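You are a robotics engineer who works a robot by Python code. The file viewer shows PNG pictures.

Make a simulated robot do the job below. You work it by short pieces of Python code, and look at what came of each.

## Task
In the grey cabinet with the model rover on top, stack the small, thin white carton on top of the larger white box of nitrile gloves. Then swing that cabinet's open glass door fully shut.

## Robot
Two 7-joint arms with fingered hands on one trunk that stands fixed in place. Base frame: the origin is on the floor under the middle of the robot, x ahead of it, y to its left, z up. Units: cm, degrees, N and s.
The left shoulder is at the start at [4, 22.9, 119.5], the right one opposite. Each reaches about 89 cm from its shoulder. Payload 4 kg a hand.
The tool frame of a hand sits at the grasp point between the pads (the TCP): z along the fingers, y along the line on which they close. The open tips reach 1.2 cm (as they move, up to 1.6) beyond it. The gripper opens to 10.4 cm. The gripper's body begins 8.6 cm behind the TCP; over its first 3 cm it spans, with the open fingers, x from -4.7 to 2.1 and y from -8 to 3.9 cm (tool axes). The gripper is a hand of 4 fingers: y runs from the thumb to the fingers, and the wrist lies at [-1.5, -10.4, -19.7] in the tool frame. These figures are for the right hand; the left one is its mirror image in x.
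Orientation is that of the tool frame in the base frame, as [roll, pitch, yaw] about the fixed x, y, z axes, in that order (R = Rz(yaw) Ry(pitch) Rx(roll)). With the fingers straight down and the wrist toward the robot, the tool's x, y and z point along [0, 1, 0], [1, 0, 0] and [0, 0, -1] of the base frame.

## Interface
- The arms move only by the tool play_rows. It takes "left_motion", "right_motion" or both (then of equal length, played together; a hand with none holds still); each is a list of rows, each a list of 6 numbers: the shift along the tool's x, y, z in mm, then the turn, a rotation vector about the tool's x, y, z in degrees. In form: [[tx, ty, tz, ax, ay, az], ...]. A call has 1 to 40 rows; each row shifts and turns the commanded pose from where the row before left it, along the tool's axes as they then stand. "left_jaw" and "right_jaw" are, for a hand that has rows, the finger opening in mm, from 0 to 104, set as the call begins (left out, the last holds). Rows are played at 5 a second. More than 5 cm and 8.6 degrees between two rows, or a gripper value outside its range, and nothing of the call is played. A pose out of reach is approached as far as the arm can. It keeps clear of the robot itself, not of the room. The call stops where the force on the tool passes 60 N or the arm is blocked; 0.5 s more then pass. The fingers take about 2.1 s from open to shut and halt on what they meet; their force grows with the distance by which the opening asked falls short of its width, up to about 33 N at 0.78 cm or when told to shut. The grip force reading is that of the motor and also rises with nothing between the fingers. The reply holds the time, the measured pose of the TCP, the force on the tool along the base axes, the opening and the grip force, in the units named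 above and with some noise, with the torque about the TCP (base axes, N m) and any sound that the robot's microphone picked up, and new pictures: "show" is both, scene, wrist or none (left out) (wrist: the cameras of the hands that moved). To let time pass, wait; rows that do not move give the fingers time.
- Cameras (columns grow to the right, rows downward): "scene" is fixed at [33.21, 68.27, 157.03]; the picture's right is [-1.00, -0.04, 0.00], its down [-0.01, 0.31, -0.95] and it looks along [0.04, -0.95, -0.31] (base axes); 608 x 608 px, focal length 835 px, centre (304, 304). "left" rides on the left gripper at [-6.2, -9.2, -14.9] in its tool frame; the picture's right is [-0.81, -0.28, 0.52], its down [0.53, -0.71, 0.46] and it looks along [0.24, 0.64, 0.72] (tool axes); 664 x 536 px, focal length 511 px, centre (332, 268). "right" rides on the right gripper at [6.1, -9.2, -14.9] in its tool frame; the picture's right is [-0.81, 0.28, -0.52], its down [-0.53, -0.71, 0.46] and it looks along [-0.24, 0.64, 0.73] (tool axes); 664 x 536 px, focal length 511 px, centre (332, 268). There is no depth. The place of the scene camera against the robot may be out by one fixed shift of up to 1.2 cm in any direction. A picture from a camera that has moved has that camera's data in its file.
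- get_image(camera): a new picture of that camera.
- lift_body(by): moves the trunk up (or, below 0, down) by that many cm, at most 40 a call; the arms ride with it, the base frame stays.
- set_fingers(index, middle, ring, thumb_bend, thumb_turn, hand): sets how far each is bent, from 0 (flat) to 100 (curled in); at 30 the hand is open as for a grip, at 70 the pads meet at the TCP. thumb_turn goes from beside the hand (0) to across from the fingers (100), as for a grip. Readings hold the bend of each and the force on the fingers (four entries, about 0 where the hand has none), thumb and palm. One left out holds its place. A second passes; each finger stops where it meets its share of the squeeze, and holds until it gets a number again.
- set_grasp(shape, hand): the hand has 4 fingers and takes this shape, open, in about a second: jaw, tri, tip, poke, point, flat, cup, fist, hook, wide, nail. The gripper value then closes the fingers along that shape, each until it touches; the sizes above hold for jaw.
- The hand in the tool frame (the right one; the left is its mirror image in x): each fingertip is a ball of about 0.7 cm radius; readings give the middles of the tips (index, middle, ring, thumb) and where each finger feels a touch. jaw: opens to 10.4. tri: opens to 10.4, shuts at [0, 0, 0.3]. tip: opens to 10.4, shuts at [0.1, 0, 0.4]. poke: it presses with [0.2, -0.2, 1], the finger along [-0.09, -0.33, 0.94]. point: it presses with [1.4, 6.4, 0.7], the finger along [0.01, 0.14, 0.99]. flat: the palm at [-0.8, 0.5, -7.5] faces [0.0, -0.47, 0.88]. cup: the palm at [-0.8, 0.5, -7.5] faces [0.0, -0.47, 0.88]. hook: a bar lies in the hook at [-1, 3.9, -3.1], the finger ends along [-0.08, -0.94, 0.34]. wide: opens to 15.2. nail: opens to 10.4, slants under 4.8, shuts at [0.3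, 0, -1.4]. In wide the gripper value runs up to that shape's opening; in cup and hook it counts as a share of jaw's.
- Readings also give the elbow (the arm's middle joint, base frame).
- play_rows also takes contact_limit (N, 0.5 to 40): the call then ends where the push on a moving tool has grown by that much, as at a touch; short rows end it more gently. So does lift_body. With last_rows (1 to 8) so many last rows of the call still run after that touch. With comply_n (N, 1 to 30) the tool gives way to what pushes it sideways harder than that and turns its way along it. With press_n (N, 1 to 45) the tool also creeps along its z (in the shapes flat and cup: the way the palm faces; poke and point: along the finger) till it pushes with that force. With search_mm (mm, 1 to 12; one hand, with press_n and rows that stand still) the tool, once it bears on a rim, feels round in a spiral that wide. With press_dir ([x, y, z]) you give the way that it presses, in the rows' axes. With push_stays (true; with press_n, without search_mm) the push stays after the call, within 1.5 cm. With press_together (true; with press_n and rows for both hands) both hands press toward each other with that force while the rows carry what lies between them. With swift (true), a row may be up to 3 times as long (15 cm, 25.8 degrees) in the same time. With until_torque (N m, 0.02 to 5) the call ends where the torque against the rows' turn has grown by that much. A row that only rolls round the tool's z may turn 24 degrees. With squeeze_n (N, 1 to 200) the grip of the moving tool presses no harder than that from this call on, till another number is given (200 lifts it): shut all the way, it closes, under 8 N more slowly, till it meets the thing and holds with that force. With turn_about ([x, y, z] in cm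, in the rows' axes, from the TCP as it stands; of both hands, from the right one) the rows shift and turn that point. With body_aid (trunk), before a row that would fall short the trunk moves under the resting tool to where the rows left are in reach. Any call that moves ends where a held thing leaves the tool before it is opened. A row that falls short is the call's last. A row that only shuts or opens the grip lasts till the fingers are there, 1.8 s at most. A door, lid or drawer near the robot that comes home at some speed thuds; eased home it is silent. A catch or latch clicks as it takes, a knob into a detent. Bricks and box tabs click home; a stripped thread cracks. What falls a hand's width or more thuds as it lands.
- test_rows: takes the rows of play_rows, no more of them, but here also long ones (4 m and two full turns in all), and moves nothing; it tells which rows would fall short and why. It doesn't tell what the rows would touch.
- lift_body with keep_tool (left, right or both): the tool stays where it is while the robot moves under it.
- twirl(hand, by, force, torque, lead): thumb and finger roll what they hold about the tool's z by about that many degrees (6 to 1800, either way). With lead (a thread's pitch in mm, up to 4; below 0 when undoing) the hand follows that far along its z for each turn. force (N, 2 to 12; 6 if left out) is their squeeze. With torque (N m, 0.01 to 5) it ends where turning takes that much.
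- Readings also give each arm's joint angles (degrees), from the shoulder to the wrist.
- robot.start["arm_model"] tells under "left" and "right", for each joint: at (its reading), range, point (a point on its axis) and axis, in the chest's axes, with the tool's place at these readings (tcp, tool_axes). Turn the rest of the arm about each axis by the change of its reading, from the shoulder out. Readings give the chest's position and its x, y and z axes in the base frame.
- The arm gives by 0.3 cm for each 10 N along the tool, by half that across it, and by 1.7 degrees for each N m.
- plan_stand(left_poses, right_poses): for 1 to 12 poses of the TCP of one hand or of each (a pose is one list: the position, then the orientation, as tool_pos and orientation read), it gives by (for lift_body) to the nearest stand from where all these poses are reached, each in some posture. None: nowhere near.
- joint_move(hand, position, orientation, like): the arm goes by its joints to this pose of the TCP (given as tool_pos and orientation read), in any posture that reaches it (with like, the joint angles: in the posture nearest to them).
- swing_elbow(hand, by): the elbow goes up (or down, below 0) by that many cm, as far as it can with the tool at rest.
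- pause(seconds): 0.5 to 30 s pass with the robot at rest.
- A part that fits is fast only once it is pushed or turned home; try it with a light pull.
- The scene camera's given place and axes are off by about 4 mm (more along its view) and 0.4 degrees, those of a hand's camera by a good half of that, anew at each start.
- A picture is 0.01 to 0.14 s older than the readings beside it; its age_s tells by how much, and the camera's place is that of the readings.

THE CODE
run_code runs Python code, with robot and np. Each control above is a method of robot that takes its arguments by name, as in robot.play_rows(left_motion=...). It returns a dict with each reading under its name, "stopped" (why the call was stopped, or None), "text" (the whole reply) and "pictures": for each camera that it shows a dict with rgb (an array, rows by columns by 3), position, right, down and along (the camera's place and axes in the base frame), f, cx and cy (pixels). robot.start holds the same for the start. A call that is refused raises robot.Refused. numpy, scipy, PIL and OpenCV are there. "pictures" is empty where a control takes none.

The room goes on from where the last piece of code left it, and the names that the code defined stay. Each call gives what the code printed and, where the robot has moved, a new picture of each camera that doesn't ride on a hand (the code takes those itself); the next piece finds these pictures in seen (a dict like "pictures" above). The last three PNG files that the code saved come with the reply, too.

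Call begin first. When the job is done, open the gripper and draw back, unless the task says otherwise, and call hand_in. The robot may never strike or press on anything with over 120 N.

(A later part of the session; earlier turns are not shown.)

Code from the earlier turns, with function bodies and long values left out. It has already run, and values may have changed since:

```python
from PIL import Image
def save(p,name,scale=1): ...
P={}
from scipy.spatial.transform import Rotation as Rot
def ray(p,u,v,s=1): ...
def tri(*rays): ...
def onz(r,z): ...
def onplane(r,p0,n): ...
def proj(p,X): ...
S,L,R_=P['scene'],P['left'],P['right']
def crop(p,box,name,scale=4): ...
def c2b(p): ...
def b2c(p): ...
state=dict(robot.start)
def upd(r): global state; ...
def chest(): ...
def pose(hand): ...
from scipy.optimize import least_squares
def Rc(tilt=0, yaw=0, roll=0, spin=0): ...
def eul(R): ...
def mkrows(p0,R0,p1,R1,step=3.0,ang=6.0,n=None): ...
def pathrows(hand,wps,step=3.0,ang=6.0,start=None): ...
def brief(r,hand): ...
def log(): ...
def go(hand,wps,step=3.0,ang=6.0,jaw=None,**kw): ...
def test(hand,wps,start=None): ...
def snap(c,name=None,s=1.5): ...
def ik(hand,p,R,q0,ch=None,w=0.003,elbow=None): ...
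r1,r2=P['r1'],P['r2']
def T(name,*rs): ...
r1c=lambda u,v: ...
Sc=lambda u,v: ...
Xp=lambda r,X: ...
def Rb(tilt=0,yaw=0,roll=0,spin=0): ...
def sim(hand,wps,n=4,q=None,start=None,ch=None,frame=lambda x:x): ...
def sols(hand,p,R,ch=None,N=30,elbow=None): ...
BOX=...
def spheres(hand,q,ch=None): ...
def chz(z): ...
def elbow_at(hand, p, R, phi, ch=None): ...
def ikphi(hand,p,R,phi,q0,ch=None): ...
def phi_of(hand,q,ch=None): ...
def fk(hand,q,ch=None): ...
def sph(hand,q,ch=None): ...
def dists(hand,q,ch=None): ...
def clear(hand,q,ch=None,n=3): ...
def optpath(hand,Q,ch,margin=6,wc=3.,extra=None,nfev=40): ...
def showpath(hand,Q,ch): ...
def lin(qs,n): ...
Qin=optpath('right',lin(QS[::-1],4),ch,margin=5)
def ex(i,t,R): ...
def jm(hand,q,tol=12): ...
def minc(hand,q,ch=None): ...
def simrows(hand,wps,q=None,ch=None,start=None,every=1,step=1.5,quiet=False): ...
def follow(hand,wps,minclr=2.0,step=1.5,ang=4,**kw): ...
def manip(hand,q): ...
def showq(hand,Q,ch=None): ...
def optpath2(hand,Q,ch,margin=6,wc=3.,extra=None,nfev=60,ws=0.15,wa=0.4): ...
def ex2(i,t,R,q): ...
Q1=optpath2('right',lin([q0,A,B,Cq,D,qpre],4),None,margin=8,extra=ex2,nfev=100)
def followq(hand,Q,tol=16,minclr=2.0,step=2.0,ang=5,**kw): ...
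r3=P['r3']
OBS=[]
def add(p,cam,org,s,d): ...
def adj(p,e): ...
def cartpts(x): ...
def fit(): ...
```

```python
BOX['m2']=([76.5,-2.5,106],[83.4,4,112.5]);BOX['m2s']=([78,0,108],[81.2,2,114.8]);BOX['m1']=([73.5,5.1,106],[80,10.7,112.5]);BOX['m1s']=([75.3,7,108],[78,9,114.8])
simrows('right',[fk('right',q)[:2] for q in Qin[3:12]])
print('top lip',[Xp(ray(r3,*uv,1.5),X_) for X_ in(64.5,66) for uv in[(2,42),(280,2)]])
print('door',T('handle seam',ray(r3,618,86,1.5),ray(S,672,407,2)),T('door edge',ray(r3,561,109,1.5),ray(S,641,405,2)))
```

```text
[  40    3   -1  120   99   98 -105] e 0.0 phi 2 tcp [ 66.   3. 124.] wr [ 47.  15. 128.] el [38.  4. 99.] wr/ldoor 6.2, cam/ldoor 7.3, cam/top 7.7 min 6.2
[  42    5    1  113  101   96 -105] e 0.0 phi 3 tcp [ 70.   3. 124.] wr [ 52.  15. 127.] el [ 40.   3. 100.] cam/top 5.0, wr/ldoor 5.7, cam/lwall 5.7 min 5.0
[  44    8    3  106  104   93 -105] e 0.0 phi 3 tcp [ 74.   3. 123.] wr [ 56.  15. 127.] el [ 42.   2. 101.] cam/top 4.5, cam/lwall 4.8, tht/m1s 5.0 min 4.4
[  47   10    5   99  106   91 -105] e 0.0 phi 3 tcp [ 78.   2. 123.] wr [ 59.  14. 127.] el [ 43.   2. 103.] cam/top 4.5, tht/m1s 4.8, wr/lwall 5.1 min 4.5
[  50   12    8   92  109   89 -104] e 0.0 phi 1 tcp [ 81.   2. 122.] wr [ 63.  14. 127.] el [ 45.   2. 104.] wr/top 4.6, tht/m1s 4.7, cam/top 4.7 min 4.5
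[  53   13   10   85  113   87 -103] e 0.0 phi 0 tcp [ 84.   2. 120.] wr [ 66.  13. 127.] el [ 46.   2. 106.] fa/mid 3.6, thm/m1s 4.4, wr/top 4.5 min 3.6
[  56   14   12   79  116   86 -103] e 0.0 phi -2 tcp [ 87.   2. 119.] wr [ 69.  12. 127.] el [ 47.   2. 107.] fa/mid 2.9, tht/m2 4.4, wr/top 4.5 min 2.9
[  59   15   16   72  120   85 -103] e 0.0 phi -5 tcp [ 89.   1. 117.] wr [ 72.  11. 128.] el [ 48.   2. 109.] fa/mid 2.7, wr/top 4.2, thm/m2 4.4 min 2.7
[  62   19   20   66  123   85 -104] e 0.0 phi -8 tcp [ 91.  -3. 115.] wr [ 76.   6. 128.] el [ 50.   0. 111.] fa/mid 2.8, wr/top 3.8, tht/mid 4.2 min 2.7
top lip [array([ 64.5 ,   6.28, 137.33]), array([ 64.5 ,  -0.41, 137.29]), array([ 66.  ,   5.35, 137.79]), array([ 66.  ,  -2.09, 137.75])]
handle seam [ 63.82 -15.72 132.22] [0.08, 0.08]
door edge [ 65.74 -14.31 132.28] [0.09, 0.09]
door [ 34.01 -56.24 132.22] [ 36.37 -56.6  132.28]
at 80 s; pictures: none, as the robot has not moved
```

```python
followq('right',Qin[3:8],tol=30,minclr=2.5,contact_limit=6)
snap('right','r4')
```

```text
t 82.2 None [  40    2   -1  120   99   98 -105] phi 2 tcp [ 66.5   3.3 123.9] err 0.2 F [-0.6, 0.6, 0.5] wr/ldoor 6.1, cam/ldoor 7.3, cam/top 7.5
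t 84.1 None [  42    5    2  113  101   95 -105] phi 2 tcp [ 70.2   3.3 123.6] err 0.1 F [0.2, 0.2, 0.2] cam/top 4.8, cam/lwall 5.6, wr/ldoor 5.6
t 86.1 None [  44    9    2  106  105   94 -105] phi 4 tcp [ 73.9   2.9 122.8] err 0.2 F [-0.7, 0.6, 0.2] cam/top 4.5, tht/m1s 5.0, cam/lwall 5.1
t 88.0 None [  46   13    3   99  108   93 -103] phi 6 tcp [ 77.8   2.2 122.7] err 0.2 F [0.3, -1.0, 0.3] tht/m1s 4.6, cam/top 4.7, wr/lwall 5.3
t 89.7 None [  49   14    5   92  111   92 -104] phi 5 tcp [ 80.8   1.8 121.9] err 0.3 F [0.5, 0.1, -0.6] tht/m1s 4.6, wr/top 4.7, fa/mid 4.7
at 90 s; pictures: scene, r4.png
```

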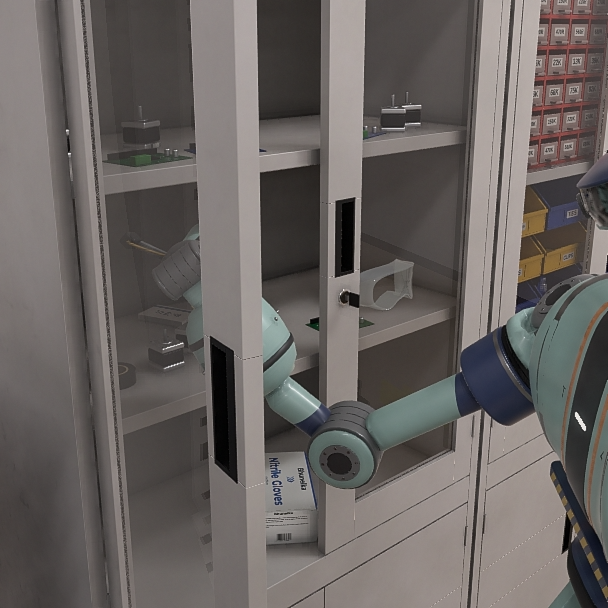

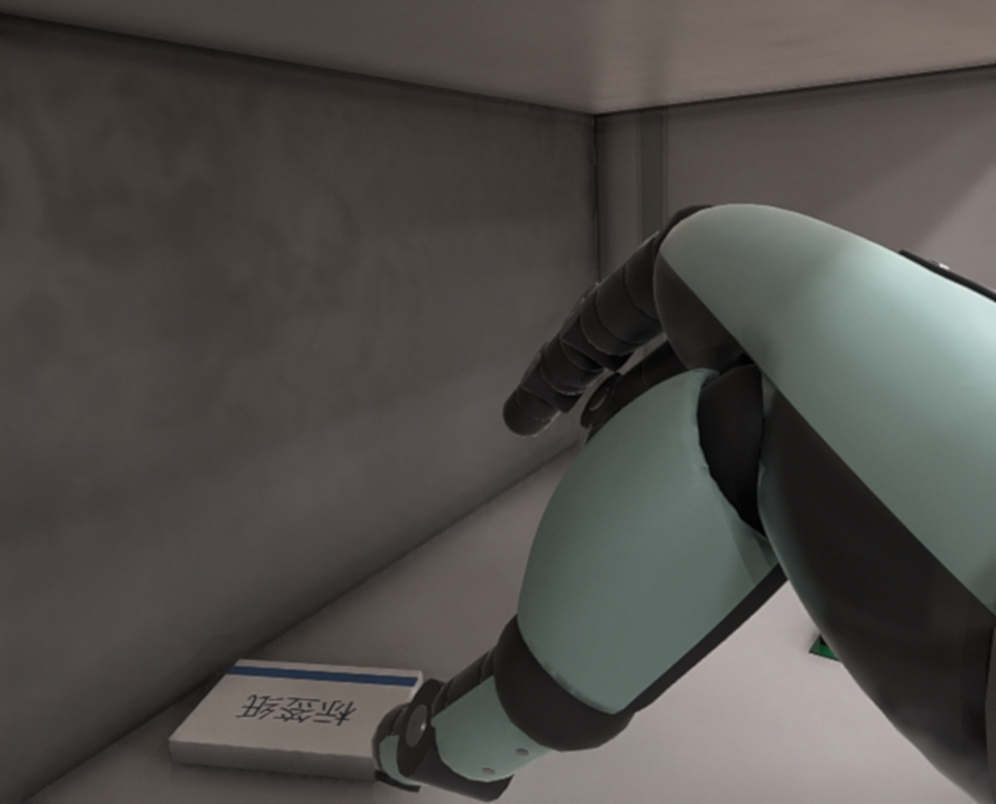

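```python
r4=P['r4'];crop(r4,(100,420,300,536),'c1.png',6)
q0=np.array(state['right_joint angles']);p0,R0,_,_=fk('right',q0)
for phi in [-10,-20,-30,-45]:
    q,e,ee,d=ikphi('right',p0,R0,phi,q0);print(phi,np.round(q),clear('right',q))
q,e,ee,d=ikphi('right',p0,R0,-25,q0)
jm('right',q);print(state['right_joint angles'],phi_of('right',state['right_joint angles']))
```

```text
-10 [  51.    4.   16.   92.  101.   81. -107.] tht/m1s 4.6, wr/top 4.7, thm/m1s 4.9
-20 [  53.   -3.   23.   92.   95.   73. -108.] tht/m1s 4.6, wr/top 4.7, thm/m1s 4.9
-30 [  57.   -9.   31.   92.   88.   66. -108.] tht/m1s 4.6, wr/top 4.7, thm/m1s 4.9
-45 [  63.  -17.   43.   92.   78.   55. -106.] fa/ldoor 4.3, tht/m1s 4.6, wr/top 4.7
t 90.8 None dq [ -4.  11. -12.   0.  11.  12.   1.] tcp [ 80.8    1.53 121.95] F [0.2, -0.5, 0.3] | wr/top 4.5, tht/m1s 4.8, cam/top 4.8
[50.8, 4.5, 15.0, 92.6, 102.3, 81.6, -106.6] -8.623204627018946
at 91 s; pictures: scene, c1.png
```

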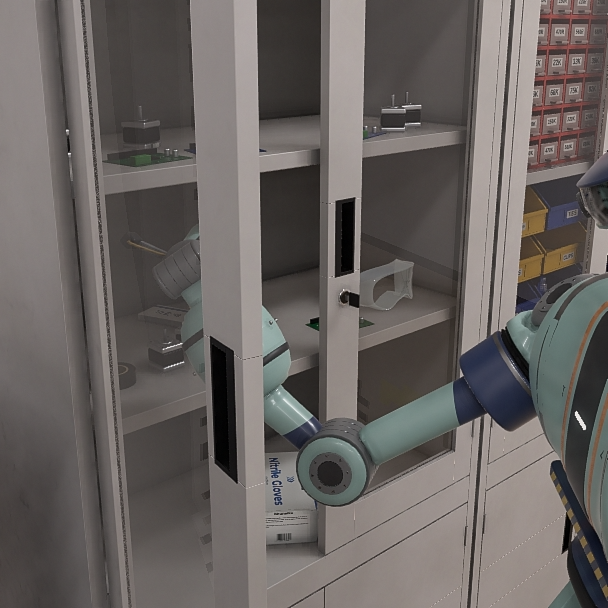

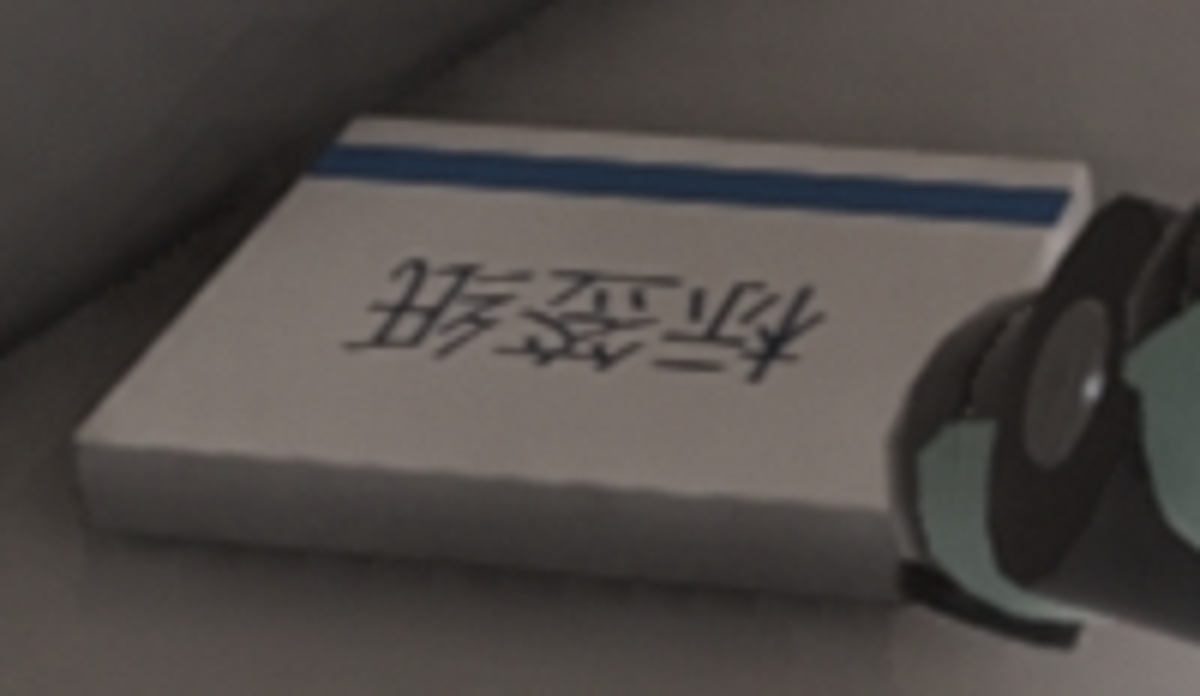

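```python
add(r4,'R',(100,420),6,{'A':(76,437),'B':(356,116),'C':(1085,162),'a':(88,527)})
X=fit();zs=X[2]-X[6];a4=adj(r4,X[13:19])
print('shelf',zs,'back',b2c(onz(ray(a4,2,800,1.5),zs)),b2c(onz(ray(a4,20,805,1.5),zs)),b2c(onz(ray(a4,575,447,1.5),zs)))
Xb=b2c(onz(ray(a4,235,655,1.5),zs))[0];print(Xb,'underside',Xp(ray(a4,2,15,1.5),Xb),Xp(ray(a4,595,115,1.5),Xb))
for nm in['r1','r2']:print('front',[b2c(onz(ray(adj(P[nm],X[13:19]),*uv,1.5),zs)) for uv in {'r1':[(2,455),(350,541)],'r2':[(2,474),(470,530)]}[nm]])
print('tip px',proj(r4,pose('right')[0]*0+np.array(r4['position'])+ (lambda R:R@(np.array([-0.02,4.62,0.44])-[6.1,-9.2,-14.9]))(p0*0+R0))*1.5)
```

```text
carton [ 95.48  -4.82 108.41  21.4    9.4    5.91   1.14] sd [0.25 0.18 0.23 0.28 0.07 0.05 0.03] 
m [ 77.24   7.8  113.49  80.32   0.79 113.41] 
R [ 0.25  0.02  0.17 -0.22  0.06 -0.32] S [-0.22  0.32 -0.06 -0.1  -0.17 -0.01] cost 38.08465406189167 61
shelf 107.2698677694595 back [103.06   4.5  107.27] [102.11   4.28 107.27] [102.25 -46.09 107.27]
102.9916170467316 underside [102.99  -1.45 137.28] [102.99 -53.48 137.23]
front [array([ 66.07,   6.6 , 107.27]), array([ 65.95, -12.93, 107.27])]
front [array([ 65.95,  12.42, 107.27]), array([ 66.25, -12.19, 107.27])]
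tip px [527.68 415.09]
at 91 s; pictures: none, as the robot has not moved
```

```python
BOX['mid']=([65.3,-50,104.6],[103,27,107.6]);BOX['back']=([102.2,-60,0],[106,27,180]);BOX['top']=([65,-50,137.1],[103,27,141])
BOX['m2']=([77,-2.4,106],[83.4,4,111.8]);BOX['m2s']=([79.3,0,108],[81.2,1.8,113.9]);BOX['m1']=([74.3,5.1,106],[80,10.7,111.8]);BOX['m1s']=([76.2,7,108],[78.2,9,113.9])
W=[(c2b([85,0,119.5]),Rc(48,-6,spin=90)),(c2b([89.5,-2,116.5]),Rc(41,4,spin=90)),(c2b([93,-4,114]),Rc(33,14,spin=90)),(c2b([95.5,-4.8,111.5]),Rc(26,21.4,spin=90)),(c2b([95.5,-4.8,108.5]),Rc(26,21.4,spin=90))]
simrows('right',W);test('right',W)
```

```text
[ 66   5  26  74 103  92 -80] e 0.0 phi -22 tcp [ 85.  -0. 119.] wr [ 71.  12. 132.] el [ 46.   7. 112.] cam/top -0.3, wr/top -0.3, ring/m2s 4.7 min -0.3
[ 67  10  31  68 112  86 -89] e 0.0 phi -24 tcp [ 89.  -2. 116.] wr [ 75.   7. 130.] el [ 48.   5. 113.] wr/top 0.9, cam/top 1.9, ring/m2 4.7 min 0.0
[  71   16   35   57  119   82 -100] e 0.0 phi -27 tcp [ 93.  -4. 114.] wr [ 79.   3. 130.] el [ 51.   2. 115.] wr/top 1.6, cam/top 3.8, ixt/mid 5.4 min 1.1
[  76   22   35   43  122   78 -104] e 0.0 phi -28 tcp [ 95.  -5. 111.] wr [ 82.   1. 129.] el [ 52.  -1. 118.] wr/top 2.7, ixt/mid 2.9, tht/mid 3.0 min 2.0
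[  72   22   36   43  123   76 -103] e 0.0 phi -27 tcp [ 96.  -5. 109.] wr [ 82.   1. 126.] el [ 52.  -1. 117.] ixt/mid -0.1, tht/mid -0.0, ring/mid 1.5 min -0.1
every row is in reach
right fingertips at the last pose, as now bent (base frame): [[62.5, -75.3, 108.1], [61.7, -69.5, 112.3], [60.2, -68.5, 112.4], [66.2, -66.8, 108.2]]
at 91 s; pictures: scene
```

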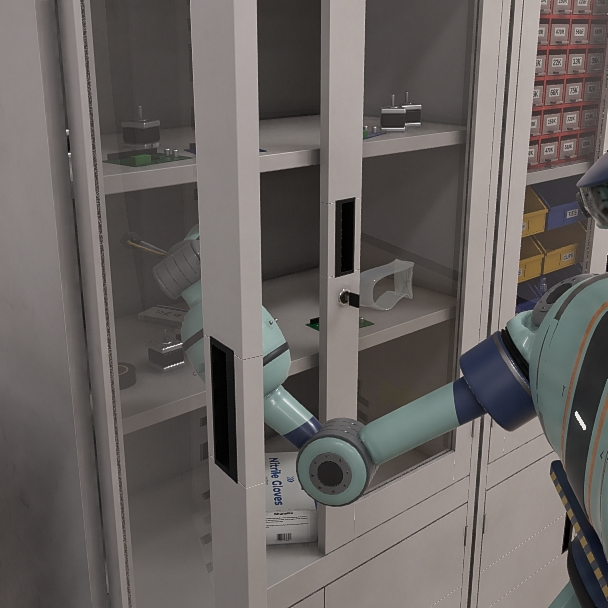

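```python
q0=np.array(state['right_joint angles'])
Rg=Rc(26,21.4,spin=90);ph=c2b([95.3,-4.8,111])
qh,e,ee,d=ikphi('right',ph,Rg,-22,np.array([76,22,35,43,122,78,-104.]))
BOX['carton']=([90,-9.5,107],[101,-0.3,108.5])
Q2=optpath2('right',lin([q0,qh],7),None,margin=5,wc=6,nfev=100);showq('right',Q2)
W=[fk('right',q)[:2] for q in Q2[1:]];simrows('right',W)
```

```text
[  51    4   15   93  102   82 -107] sv 0.43 phi -8 tcp [ 81.   2. 122.] wr [ 63.  14. 127.] el [ 43.   5. 104.] wr/top 4.3, cam/top 4.4, tht/m1s 5.5
[  53    6   16   86  105   80 -105] sv 0.41 phi -9 tcp [ 84.   3. 121.] wr [ 65.  14. 127.] el [ 44.   5. 105.] wr/top 4.7, thm/m1s 4.9, wr/lwall 5.0
[  55    7   17   80  108   78 -104] sv 0.39 phi -9 tcp [ 86.   4. 120.] wr [ 68.  14. 126.] el [ 45.   5. 107.] cam/lwall 4.8, wr/top 4.8, wr/lwall 4.9
[  58    9   18   74  111   77 -103] sv 0.37 phi -10 tcp [ 89.   4. 119.] wr [ 70.  14. 127.] el [ 46.   5. 108.] fa/mid 4.7, wr/top 4.7, cam/lwall 4.8
[  61   11   19   67  115   76 -102] sv 0.34 phi -11 tcp [ 91.   4. 117.] wr [ 73.  13. 127.] el [ 47.   4. 110.] fa/mid 4.5, wr/top 4.6, cam/lwall 5.8
[  65   14   22   60  118   76 -102] sv 0.31 phi -13 tcp [ 93.   2. 115.] wr [ 76.  11. 127.] el [ 49.   3. 112.] wr/top 4.6, fa/mid 4.6, tht/mid 5.5
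[  69   18   25   53  123   77 -102] sv 0.27 phi -16 tcp [ 95.  -1. 113.] wr [ 79.   7. 127.] el [ 51.   1. 114.] wr/top 4.0, tht/mid 4.1, ixt/back 4.5
[  73   24   30   44  128   80 -103] sv 0.21 phi -21 tcp [ 95.  -5. 111.] wr [ 82.   1. 128.] el [ 52.  -2. 117.] ixt/carton 1.5, tht/carton 1.6, ixt/mid 2.4
[  53    5   16   86  105   80 -105] e 0.0 phi -9 tcp [ 84.   3. 121.] wr [ 65.  14. 127.] el [ 44.   5. 106.] wr/top 4.7, thm/m1s 4.9, wr/lwall 5.0 min 4.4
[  56    7   17   80  108   78 -104] e 0.0 phi -10 tcp [ 86.   4. 120.] wr [ 68.  14. 126.] el [ 45.   5. 107.] cam/lwall 4.8, wr/top 4.8, wr/lwall 4.9 min 4.7
[  59    8   19   74  110   76 -103] e 0.0 phi -11 tcp [ 89.   4. 119.] wr [ 70.  14. 127.] el [ 46.   5. 109.] wr/top 4.7, fa/mid 4.7, cam/lwall 4.8 min 4.7
[  62   10   21   67  113   75 -103] e 0.0 phi -13 tcp [ 91.   4. 117.] wr [ 73.  13. 127.] el [ 47.   5. 110.] fa/mid 4.6, wr/top 4.6, cam/lwall 5.8 min 4.6
[  65   13   24   60  116   74 -102] e 0.0 phi -16 tcp [ 93.   2. 115.] wr [ 76.  11. 127.] el [ 49.   4. 112.] wr/top 4.6, fa/mid 4.8, tht/mid 5.5 min 4.6
[  69   17   29   53  119   75 -103] e 0.0 phi -20 tcp [ 95.  -1. 113.] wr [ 79.   7. 127.] el [ 50.   2. 115.] wr/top 4.0, tht/mid 4.1, ixt/back 4.5 min 4.0
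[  74   22   35   44  123   78 -105] e 0.0 phi -27 tcp [ 95.  -5. 111.] wr [ 82.   1. 128.] el [ 52.  -1. 118.] ixt/carton 1.5, tht/carton 1.6, ixt/mid 2.4 min 1.5
at 91 s; pictures: none, as the robot has not moved
```

```python
followq('right',Q2[1:5],tol=25,minclr=2.5,contact_limit=5)
snap('right','r5')
followq('right',Q2[5:7],tol=25,minclr=2.5,contact_limit=5)
snap('right','r6')
```

```text
t 92.6 None [  52   10   11   85  109   84 -103] phi -2 tcp [ 83.8   2.9 120.5] err 0.2 F [0.0, 0.7, 1.0] wr/top 4.7, wr/lwall 4.8, thm/m1s 4.9
t 94.1 None [  54   14    9   80  116   84 -102] phi 0 tcp [ 86.3   3.8 119.6] err 0.1 F [-0.6, 0.2, 0.0] fa/mid 4.5, wr/top 4.8, cam/lwall 4.9
t 95.6 None [  57   14   10   73  118   82 -100] phi -1 tcp [ 88.9   4.3 118.6] err 0.2 F [0.3, -0.2, -0.2] fa/mid 4.2, wr/top 4.7, cam/lwall 4.9
t 97.0 None [  60   15   13   67  121   80 -100] phi -3 tcp [ 90.8   4.  117. ] err 0.4 F [0.3, -0.4, 0.4] fa/mid 4.1, wr/top 4.7, cam/lwall 5.8
t 98.8 None [  64   17   16   60  124   79 -100] phi -6 tcp [ 93.1   2.1 115.4] err 0.2 F [0.3, 0.5, -0.6] fa/mid 4.5, wr/top 4.5, tht/mid 5.5
t 100.9 None [  68   20   21   53  127   79 -101] phi -11 tcp [ 94.6  -1.  113.5] err 0.2 F [-0.2, 0.2, 0.8] tht/mid 4.0, wr/top 4.0, tht/carton 4.5
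at 101 s; pictures: scene, r5.png, r6.png
```

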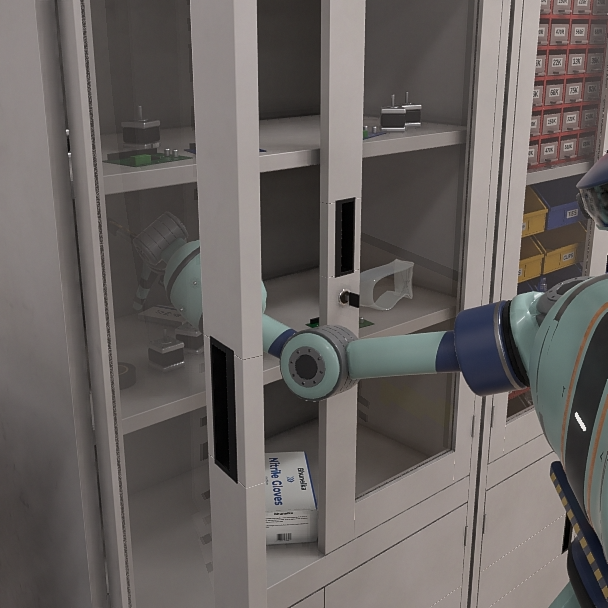

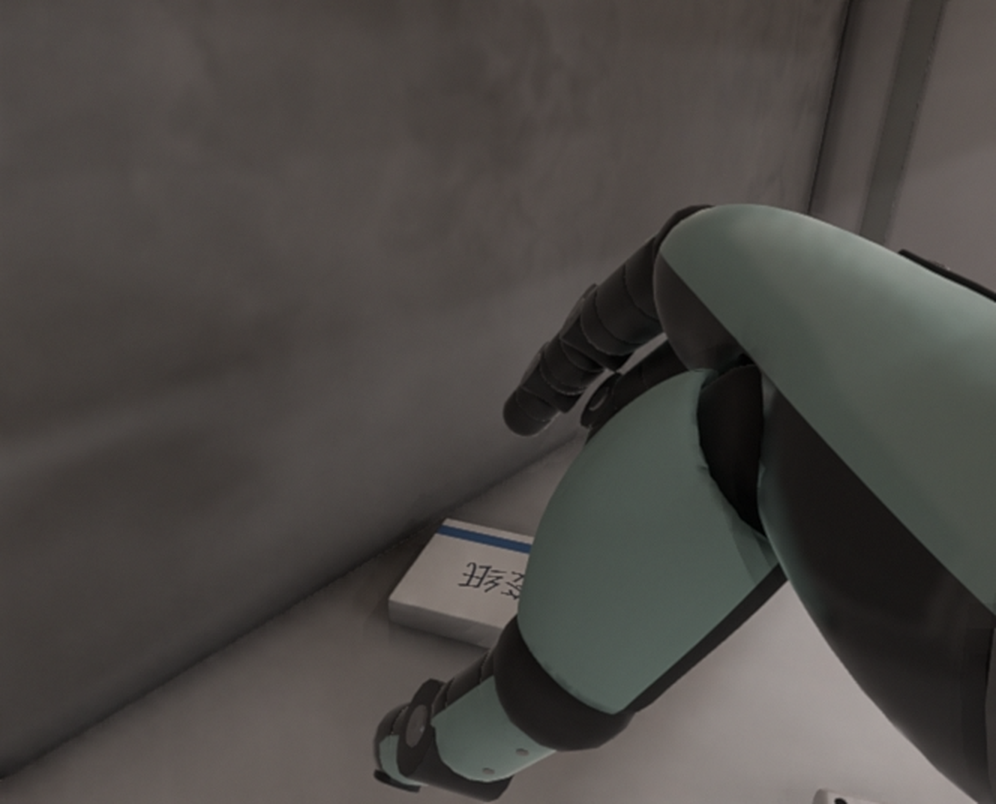

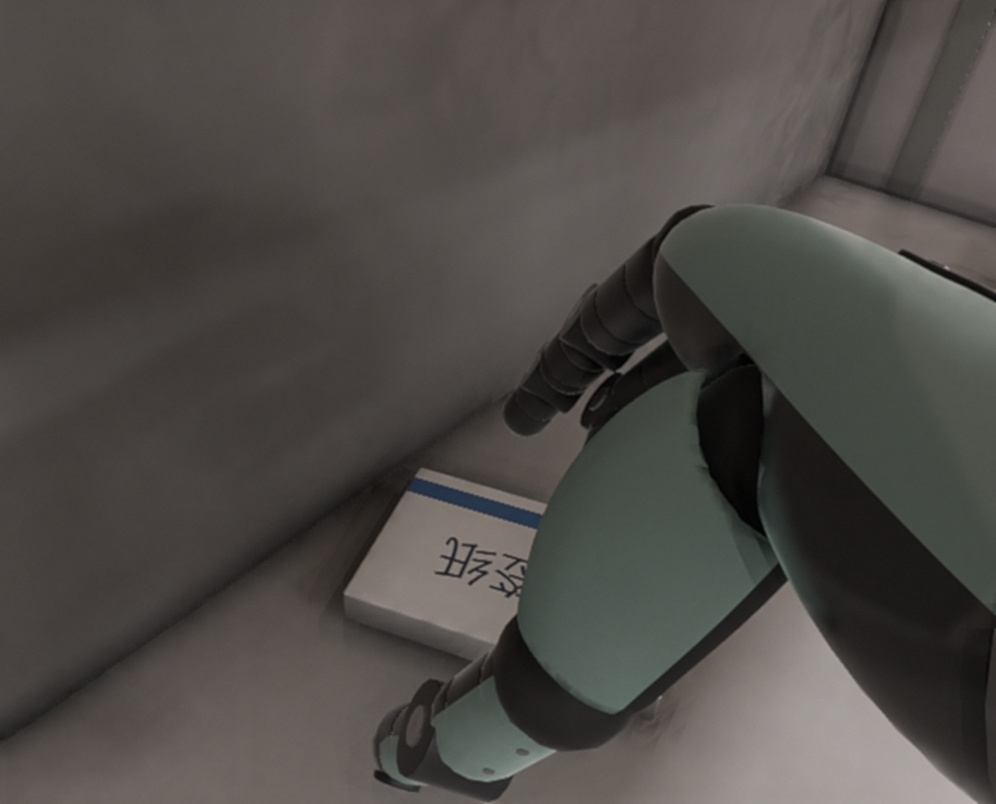

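```python
from PIL import ImageDraw
def overlay(p,pts,box,name,s=6,e=None):
    pa=adj(p,e) if e is not None else p
    im=Image.fromarray(p['rgb']).crop(box);im=im.resize((im.width*s,im.height*s),Image.BICUBIC);d=ImageDraw.Draw(im)
    for k,v in pts.items():
        u=(proj(pa,c2b(v))-box[:2])*s;d.ellipse([u[0]-3,u[1]-3,u[0]+3,u[1]+3],outline='red');d.text((u[0]+5,u[1]-12),k,fill='red')
    im.save(name)
overlay(P['r5'],cartpts(X),(240,330,380,450),'c1.png',6,X[13:19])
overlay(P['r6'],cartpts(X),(210,295,380,450),'c2.png',6,X[13:19])
```

```text
at 101 s; pictures: c1.png, c2.png
```

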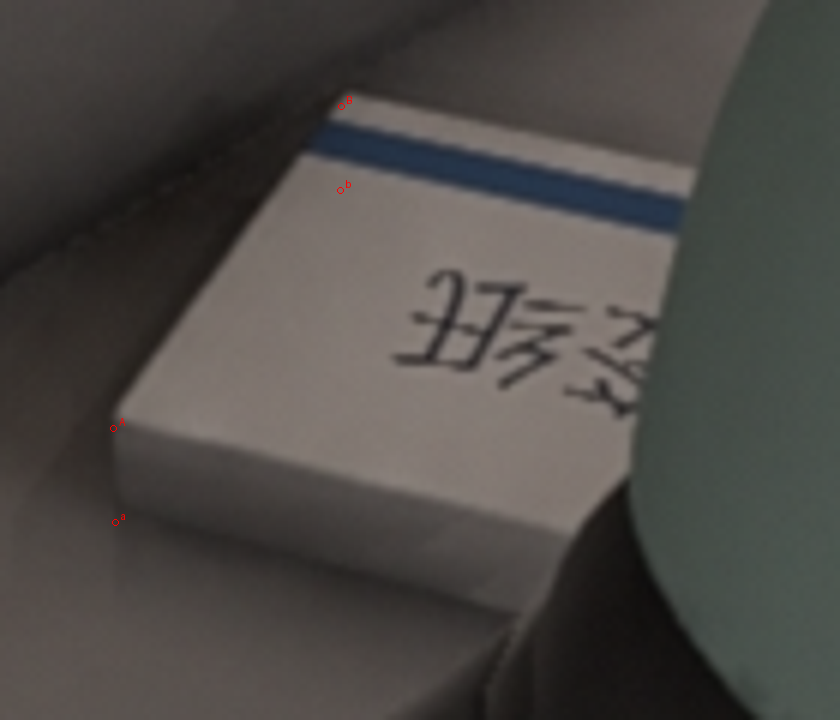

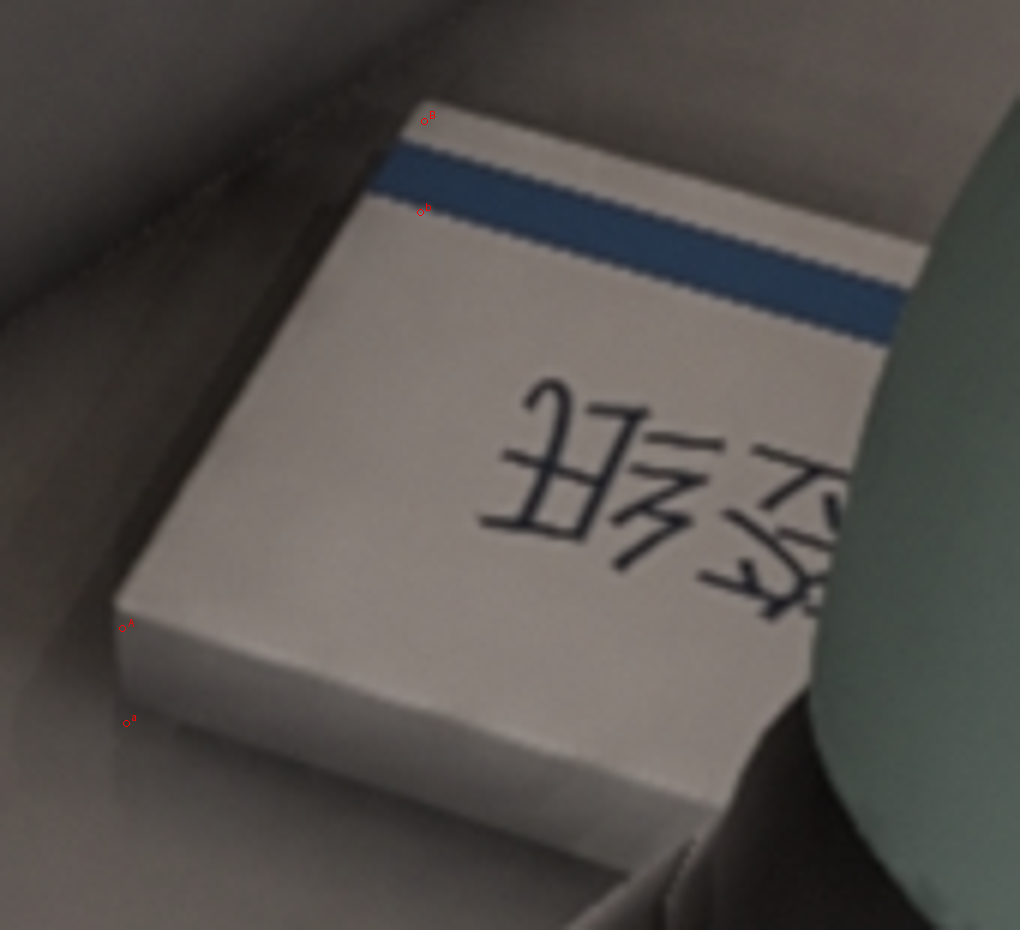

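```python
add(P['r5'],'R',(240,330),6,{'A':(114,414),'B':(346,90),'a':(118,508)})
add(P['r6'],'R',(210,295),6,{'A':(114,601),'B':(423,98),'a':(122,703)})
X=fit();zs=X[2]-X[6];hd=X[3]
Rg=Rc(26,hd,spin=90);uu=np.array([np.cos(np.radians(hd)),np.sin(np.radians(hd)),0])
g=np.array([X[0],X[1],zs+1.1])-0.2*uu;print('grasp',g)
follow('right',[(c2b(g+[0,0,2.3]),Rg)],minclr=0.5,step=1.2,ang=3,contact_limit=4)
print(state['right_fingertips'],state['right_opening'])
p=snap('right','r7')
```

```text
carton [ 95.57  -4.93 108.41  21.19   9.42   5.92   1.15] sd [0.13 0.13 0.17 0.22 0.04 0.04 0.02] 
m [ 77.27   7.72 113.5   80.38   0.7  113.41] 
R [ 0.26  0.07  0.28 -0.2   0.08 -0.18] S [-0.21  0.35 -0.04 -0.08 -0.16  0.02] cost 44.85792826364651 73
grasp [ 95.38  -5.01 108.36]
t 103.5 None [  73   25   27   42  130   81 -101] phi -18 tcp [ 95.4  -5.  110.6] err 0.1 F [0.4, -0.2, -0.1] ixt/carton 1.2, tht/carton 1.2, ixt/mid 2.1
[[-0.02, 4.62, 0.44], [-0.88, -0.38, -4.72], [-2.53, -0.73, -5.69], [0.0, -4.69, 0.37]] 7.85
at 103 s; pictures: scene, r7.png
```

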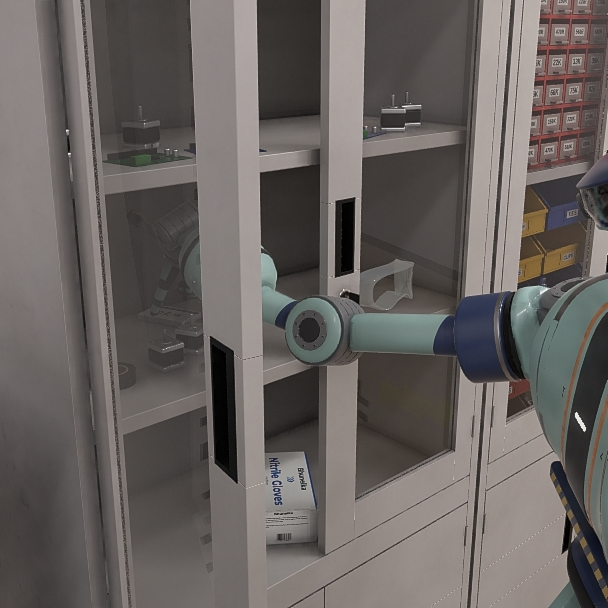

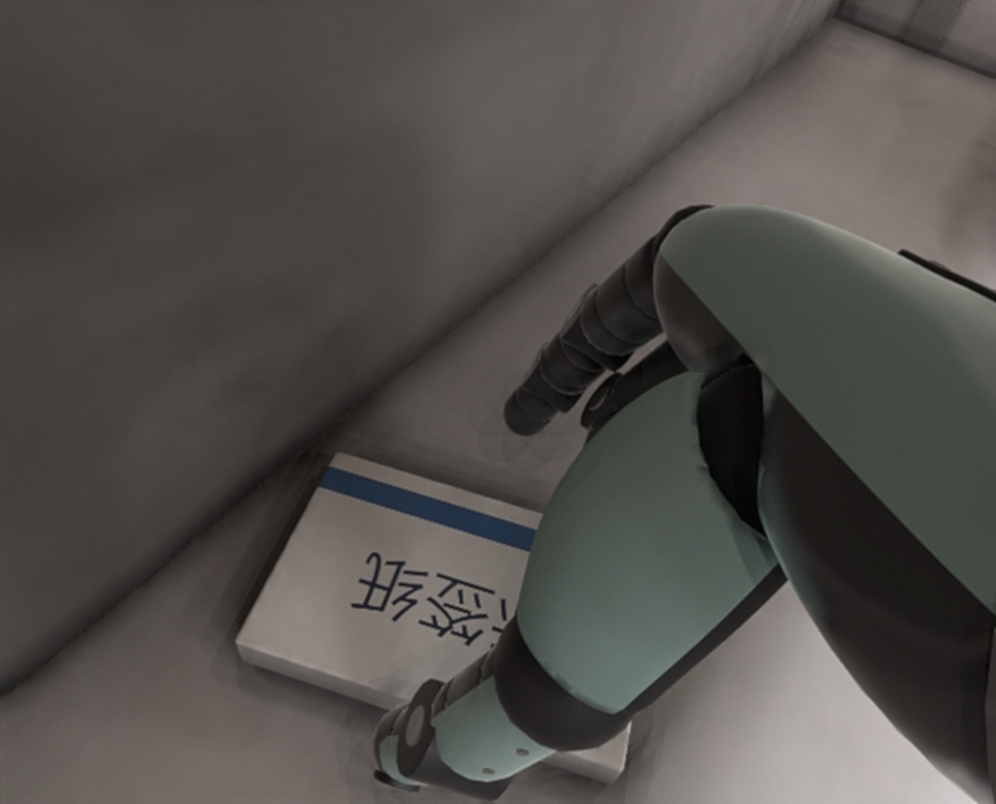

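```python
r=go('right',[(c2b(g+[0,0,0.9]),Rg)],step=0.4,contact_limit=2.5)
if not r['stopped']:
    r=go('right',[(c2b(g+[0,0,-0.6]),Rg)],step=0.1,contact_limit=2.0)
print(r['text'])
p=snap('right','r8')
```

```text
t 104.7 stopped None | cab [ 95.4   -4.89 109.13] base [ 64.   -70.91 109.13] ori [-179.8, -26.1, -23.8] F [0.0, 0.1, 0.0] open 7.85 gf 0.0
   q [71.3, 24.9, 27.7, 43.4, 131.1, 79.6, -101.4] elbow cab [ 51.22  -3.37 117.05] chest [1.61, -0.03, 124.12] ff [0.0, 0.0, 0.0, 0.0, 0.0, 0.0]
    ["right joints allow a turn about the tool's z of: [0.0, -50.0]"]
t 107.2 stopped stopped in row 10 (right hand): the force on the tool changed by as much as was asked; the commanded pose now lies on the row's line, as far along as the tool got | cab [ 95.31  -4.91 108.75] base [ 63.92 -70.87 108.75] ori [-179.8, -26.1, -23.8] F [-0.6, 0.1, -0.1] open 7.81 gf 0.1
   q [70.5, 24.7, 28.1, 43.9, 131.2, 79.3, -101.4] elbow cab [ 50.87  -3.76 116.51] chest [1.6, -0.01, 124.12] ff [0.0, 0.0, 0.1, 0.0, 0.5, 0.0]
    ["right joints allow a turn about the tool's z of: [0.0, -50.0]", "stopped in row 10 (right hand): the force on the tool changed by as much as was asked; the commanded pose now lies on the row's line, as far along as the tool got"]
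time_s: 107.2
left_tool_pos: [43.8, 51.51, 112.99]
left_orientation: [165.0, -0.2, 105.1]
left_force: [0.4, -0.2, -0.3]
left_wrist_torque: [0.0, 0.0, 0.0]
left_opening: 10.37
left_gripper_force: 0.1
left_shape: jaw
left_bend: [30.0, 30.0, 30.0, 30.0, 97.0]
left_finger forces: [0.0, 0.0, 0.0, 0.1, 0.1, 0.0]
left_fingertips: [[-0.66, 5.72, 0.26], [1.09, 5.89, 0.33], [2.82, 5.96, -0.01], [-0.01, -5.89, 0.26]]
left_joint angles: [113.7, 107.0, -98.0, 126.4, 62.0, -62.5, 38.9]
left_elbow: [-2.34, 56.8, 120.71]
right_tool_pos: [63.92, -70.87, 108.75]
right_orientation: [-179.8, -26.1, -23.8]
right_force: [-0.6, 0.1, -0.1]
right_wrist_torque: [0.03, -0.07, -0.04]
right_opening: 7.81
right_gripper_force: 0.1
right_shape: tip
right_bend: [39.0, 93.0, 95.0, 40.0, 99.0]
right_finger forces: [0.0, 0.0, 0.1, 0.0, 0.5, 0.0]
right_fingertips: [[-0.02, 4.62, 0.44], [-0.88, -0.38, -4.72], [-2.53, -0.73, -5.69], [0.0, -4.69, 0.37]]
right_touch: [-, -, -, [-0.49, -5.21, 1.0]]
right_joint angles: [70.5, 24.7, 28.1, 43.9, 131.2, 79.3, -101.4]
right_elbow: [33.31, -38.63, 116.51]
right joints allow a turn about the tool's z of: [0.0, -50.0]
trunk travel left (down, up): [-44.6, 6.1]
chest position: [1.6, -0.01, 124.12]
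chest axes: [[0.9999, 0.0, -0.0134], [0.0, 1.0, -0.0001], [0.0134, 0.0001, 0.9999]]
stopped in row 10 (right hand): the force on the tool changed by as much as was asked; the commanded pose now lies on the row's line, as far along as the tool got
at 107 s; pictures: scene, r8.png
```

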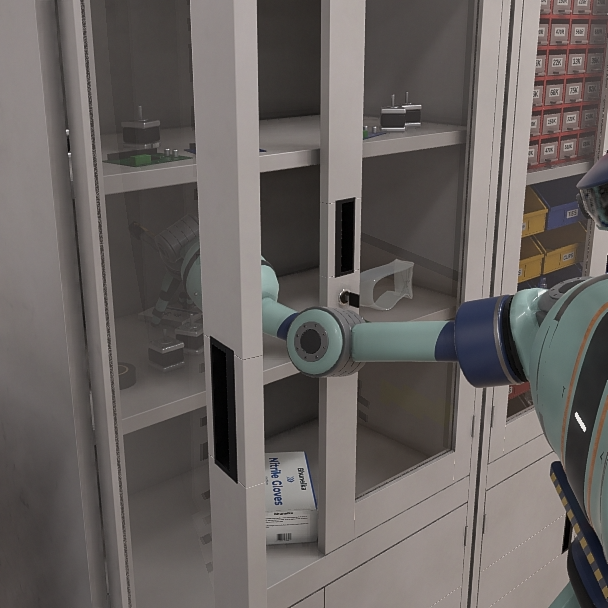

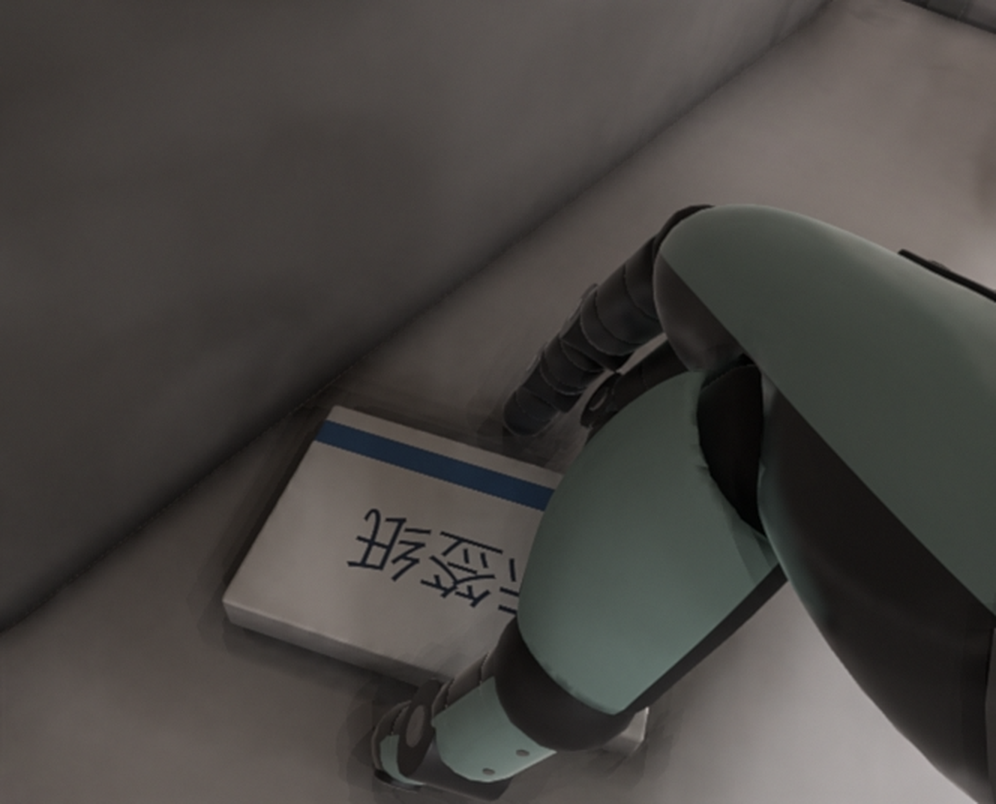

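```python
r=upd(robot.play_rows(right_motion=[[0]*6]*8,right_jaw=0,squeeze_n=7));brief(r,'right')
print(r['right_fingertips'],r.get('right_touch'),r.get('right_mean force'))
p=snap('right','r9')
```

```text
t 109.5 stopped None | cab [ 95.36  -4.89 108.79] base [ 63.97 -70.89 108.79] ori [-179.8, -26.1, -23.9] F [-0.4, -0.3, 2.6] open 5.45 gf 7.4
   q [70.7, 24.8, 28.1, 43.5, 131.1, 79.1, -101.2] elbow cab [ 51.19  -3.29 116.63] chest [1.58, -0.0, 124.12] ff [6.8, 0.0, 0.0, 0.1, 7.7, 0.0]
    ["right joints allow a turn about the tool's z of: [0.0, -50.0]"]
[[-0.04, 3.3, 0.38], [-0.85, -0.37, -5.72], [-2.5, -0.59, -6.37], [0.05, -3.74, 0.31]] [[-0.03, 2.77, 0.48], None, None, [-0.09, -3.34, 0.42]] [0.16, 0.49, 1.55]
at 109 s; pictures: scene, r9.png
```

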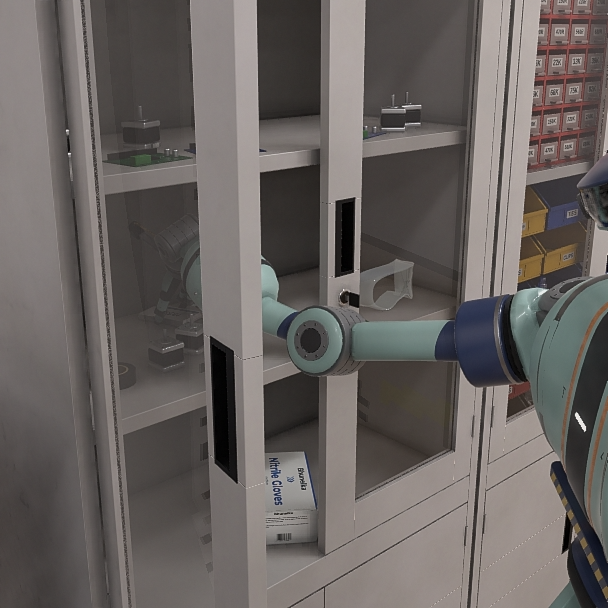

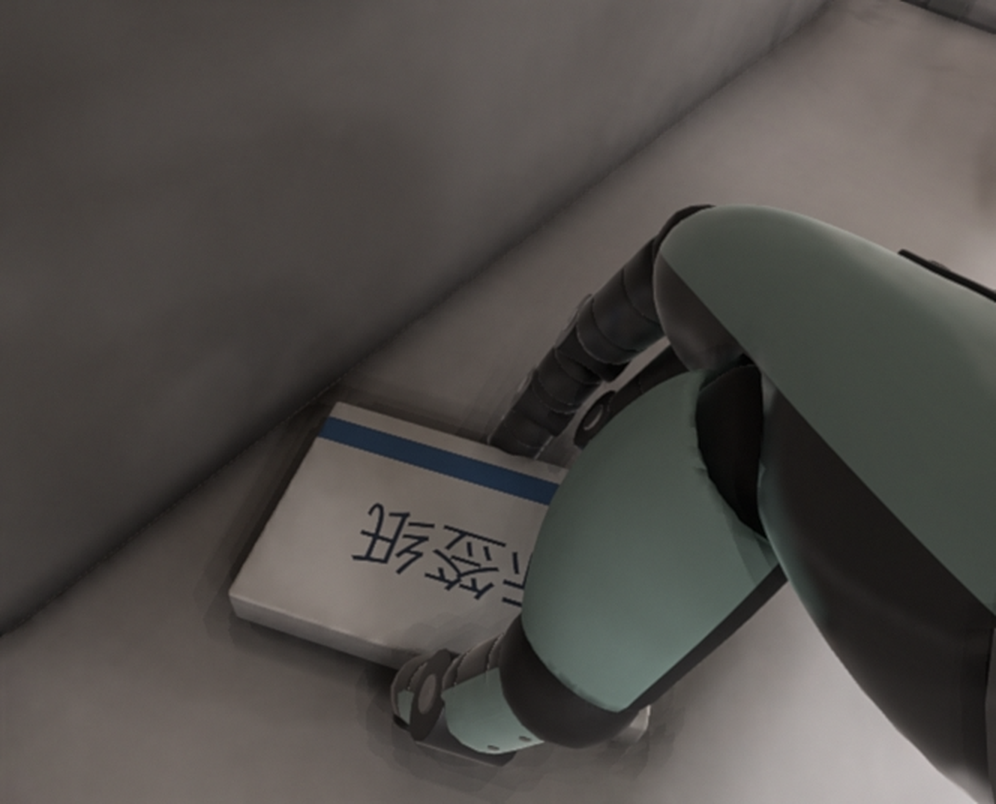

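```python
pg,Rg_=pose('right');zgrip=pg[2]
r=go('right',[(pg+c2b([-0.6,0,2.2]),Rg)],step=0.3,contact_limit=6)
print(r['right_fingertips'],r.get('right_touch'))
p=snap('right','r10')
```

```text
t 111.6 stopped None | cab [ 94.89  -4.98 110.91] base [ 63.58 -70.62 110.91] ori [-179.8, -26.1, -23.8] F [0.6, 0.8, -0.7] open 5.46 gf 7.2
   q [71.6, 24.2, 28.0, 46.5, 130.7, 81.7, -103.5] elbow cab [ 51.05  -2.91 117.02] chest [1.61, -0.03, 124.12] ff [6.6, 0.0, 0.1, 0.1, 6.6, 0.0]
    ["right joints allow a turn about the tool's z of: [10.0, -50.0]"]
[[-0.04, 3.3, 0.38], [-0.91, -0.17, -5.92], [-2.44, -0.49, -6.6], [-0.05, -3.59, 0.29]] [[0.01, 2.91, 0.37], None, None, [-0.04, -3.1, 0.3]]
at 112 s; pictures: scene, r10.png
```

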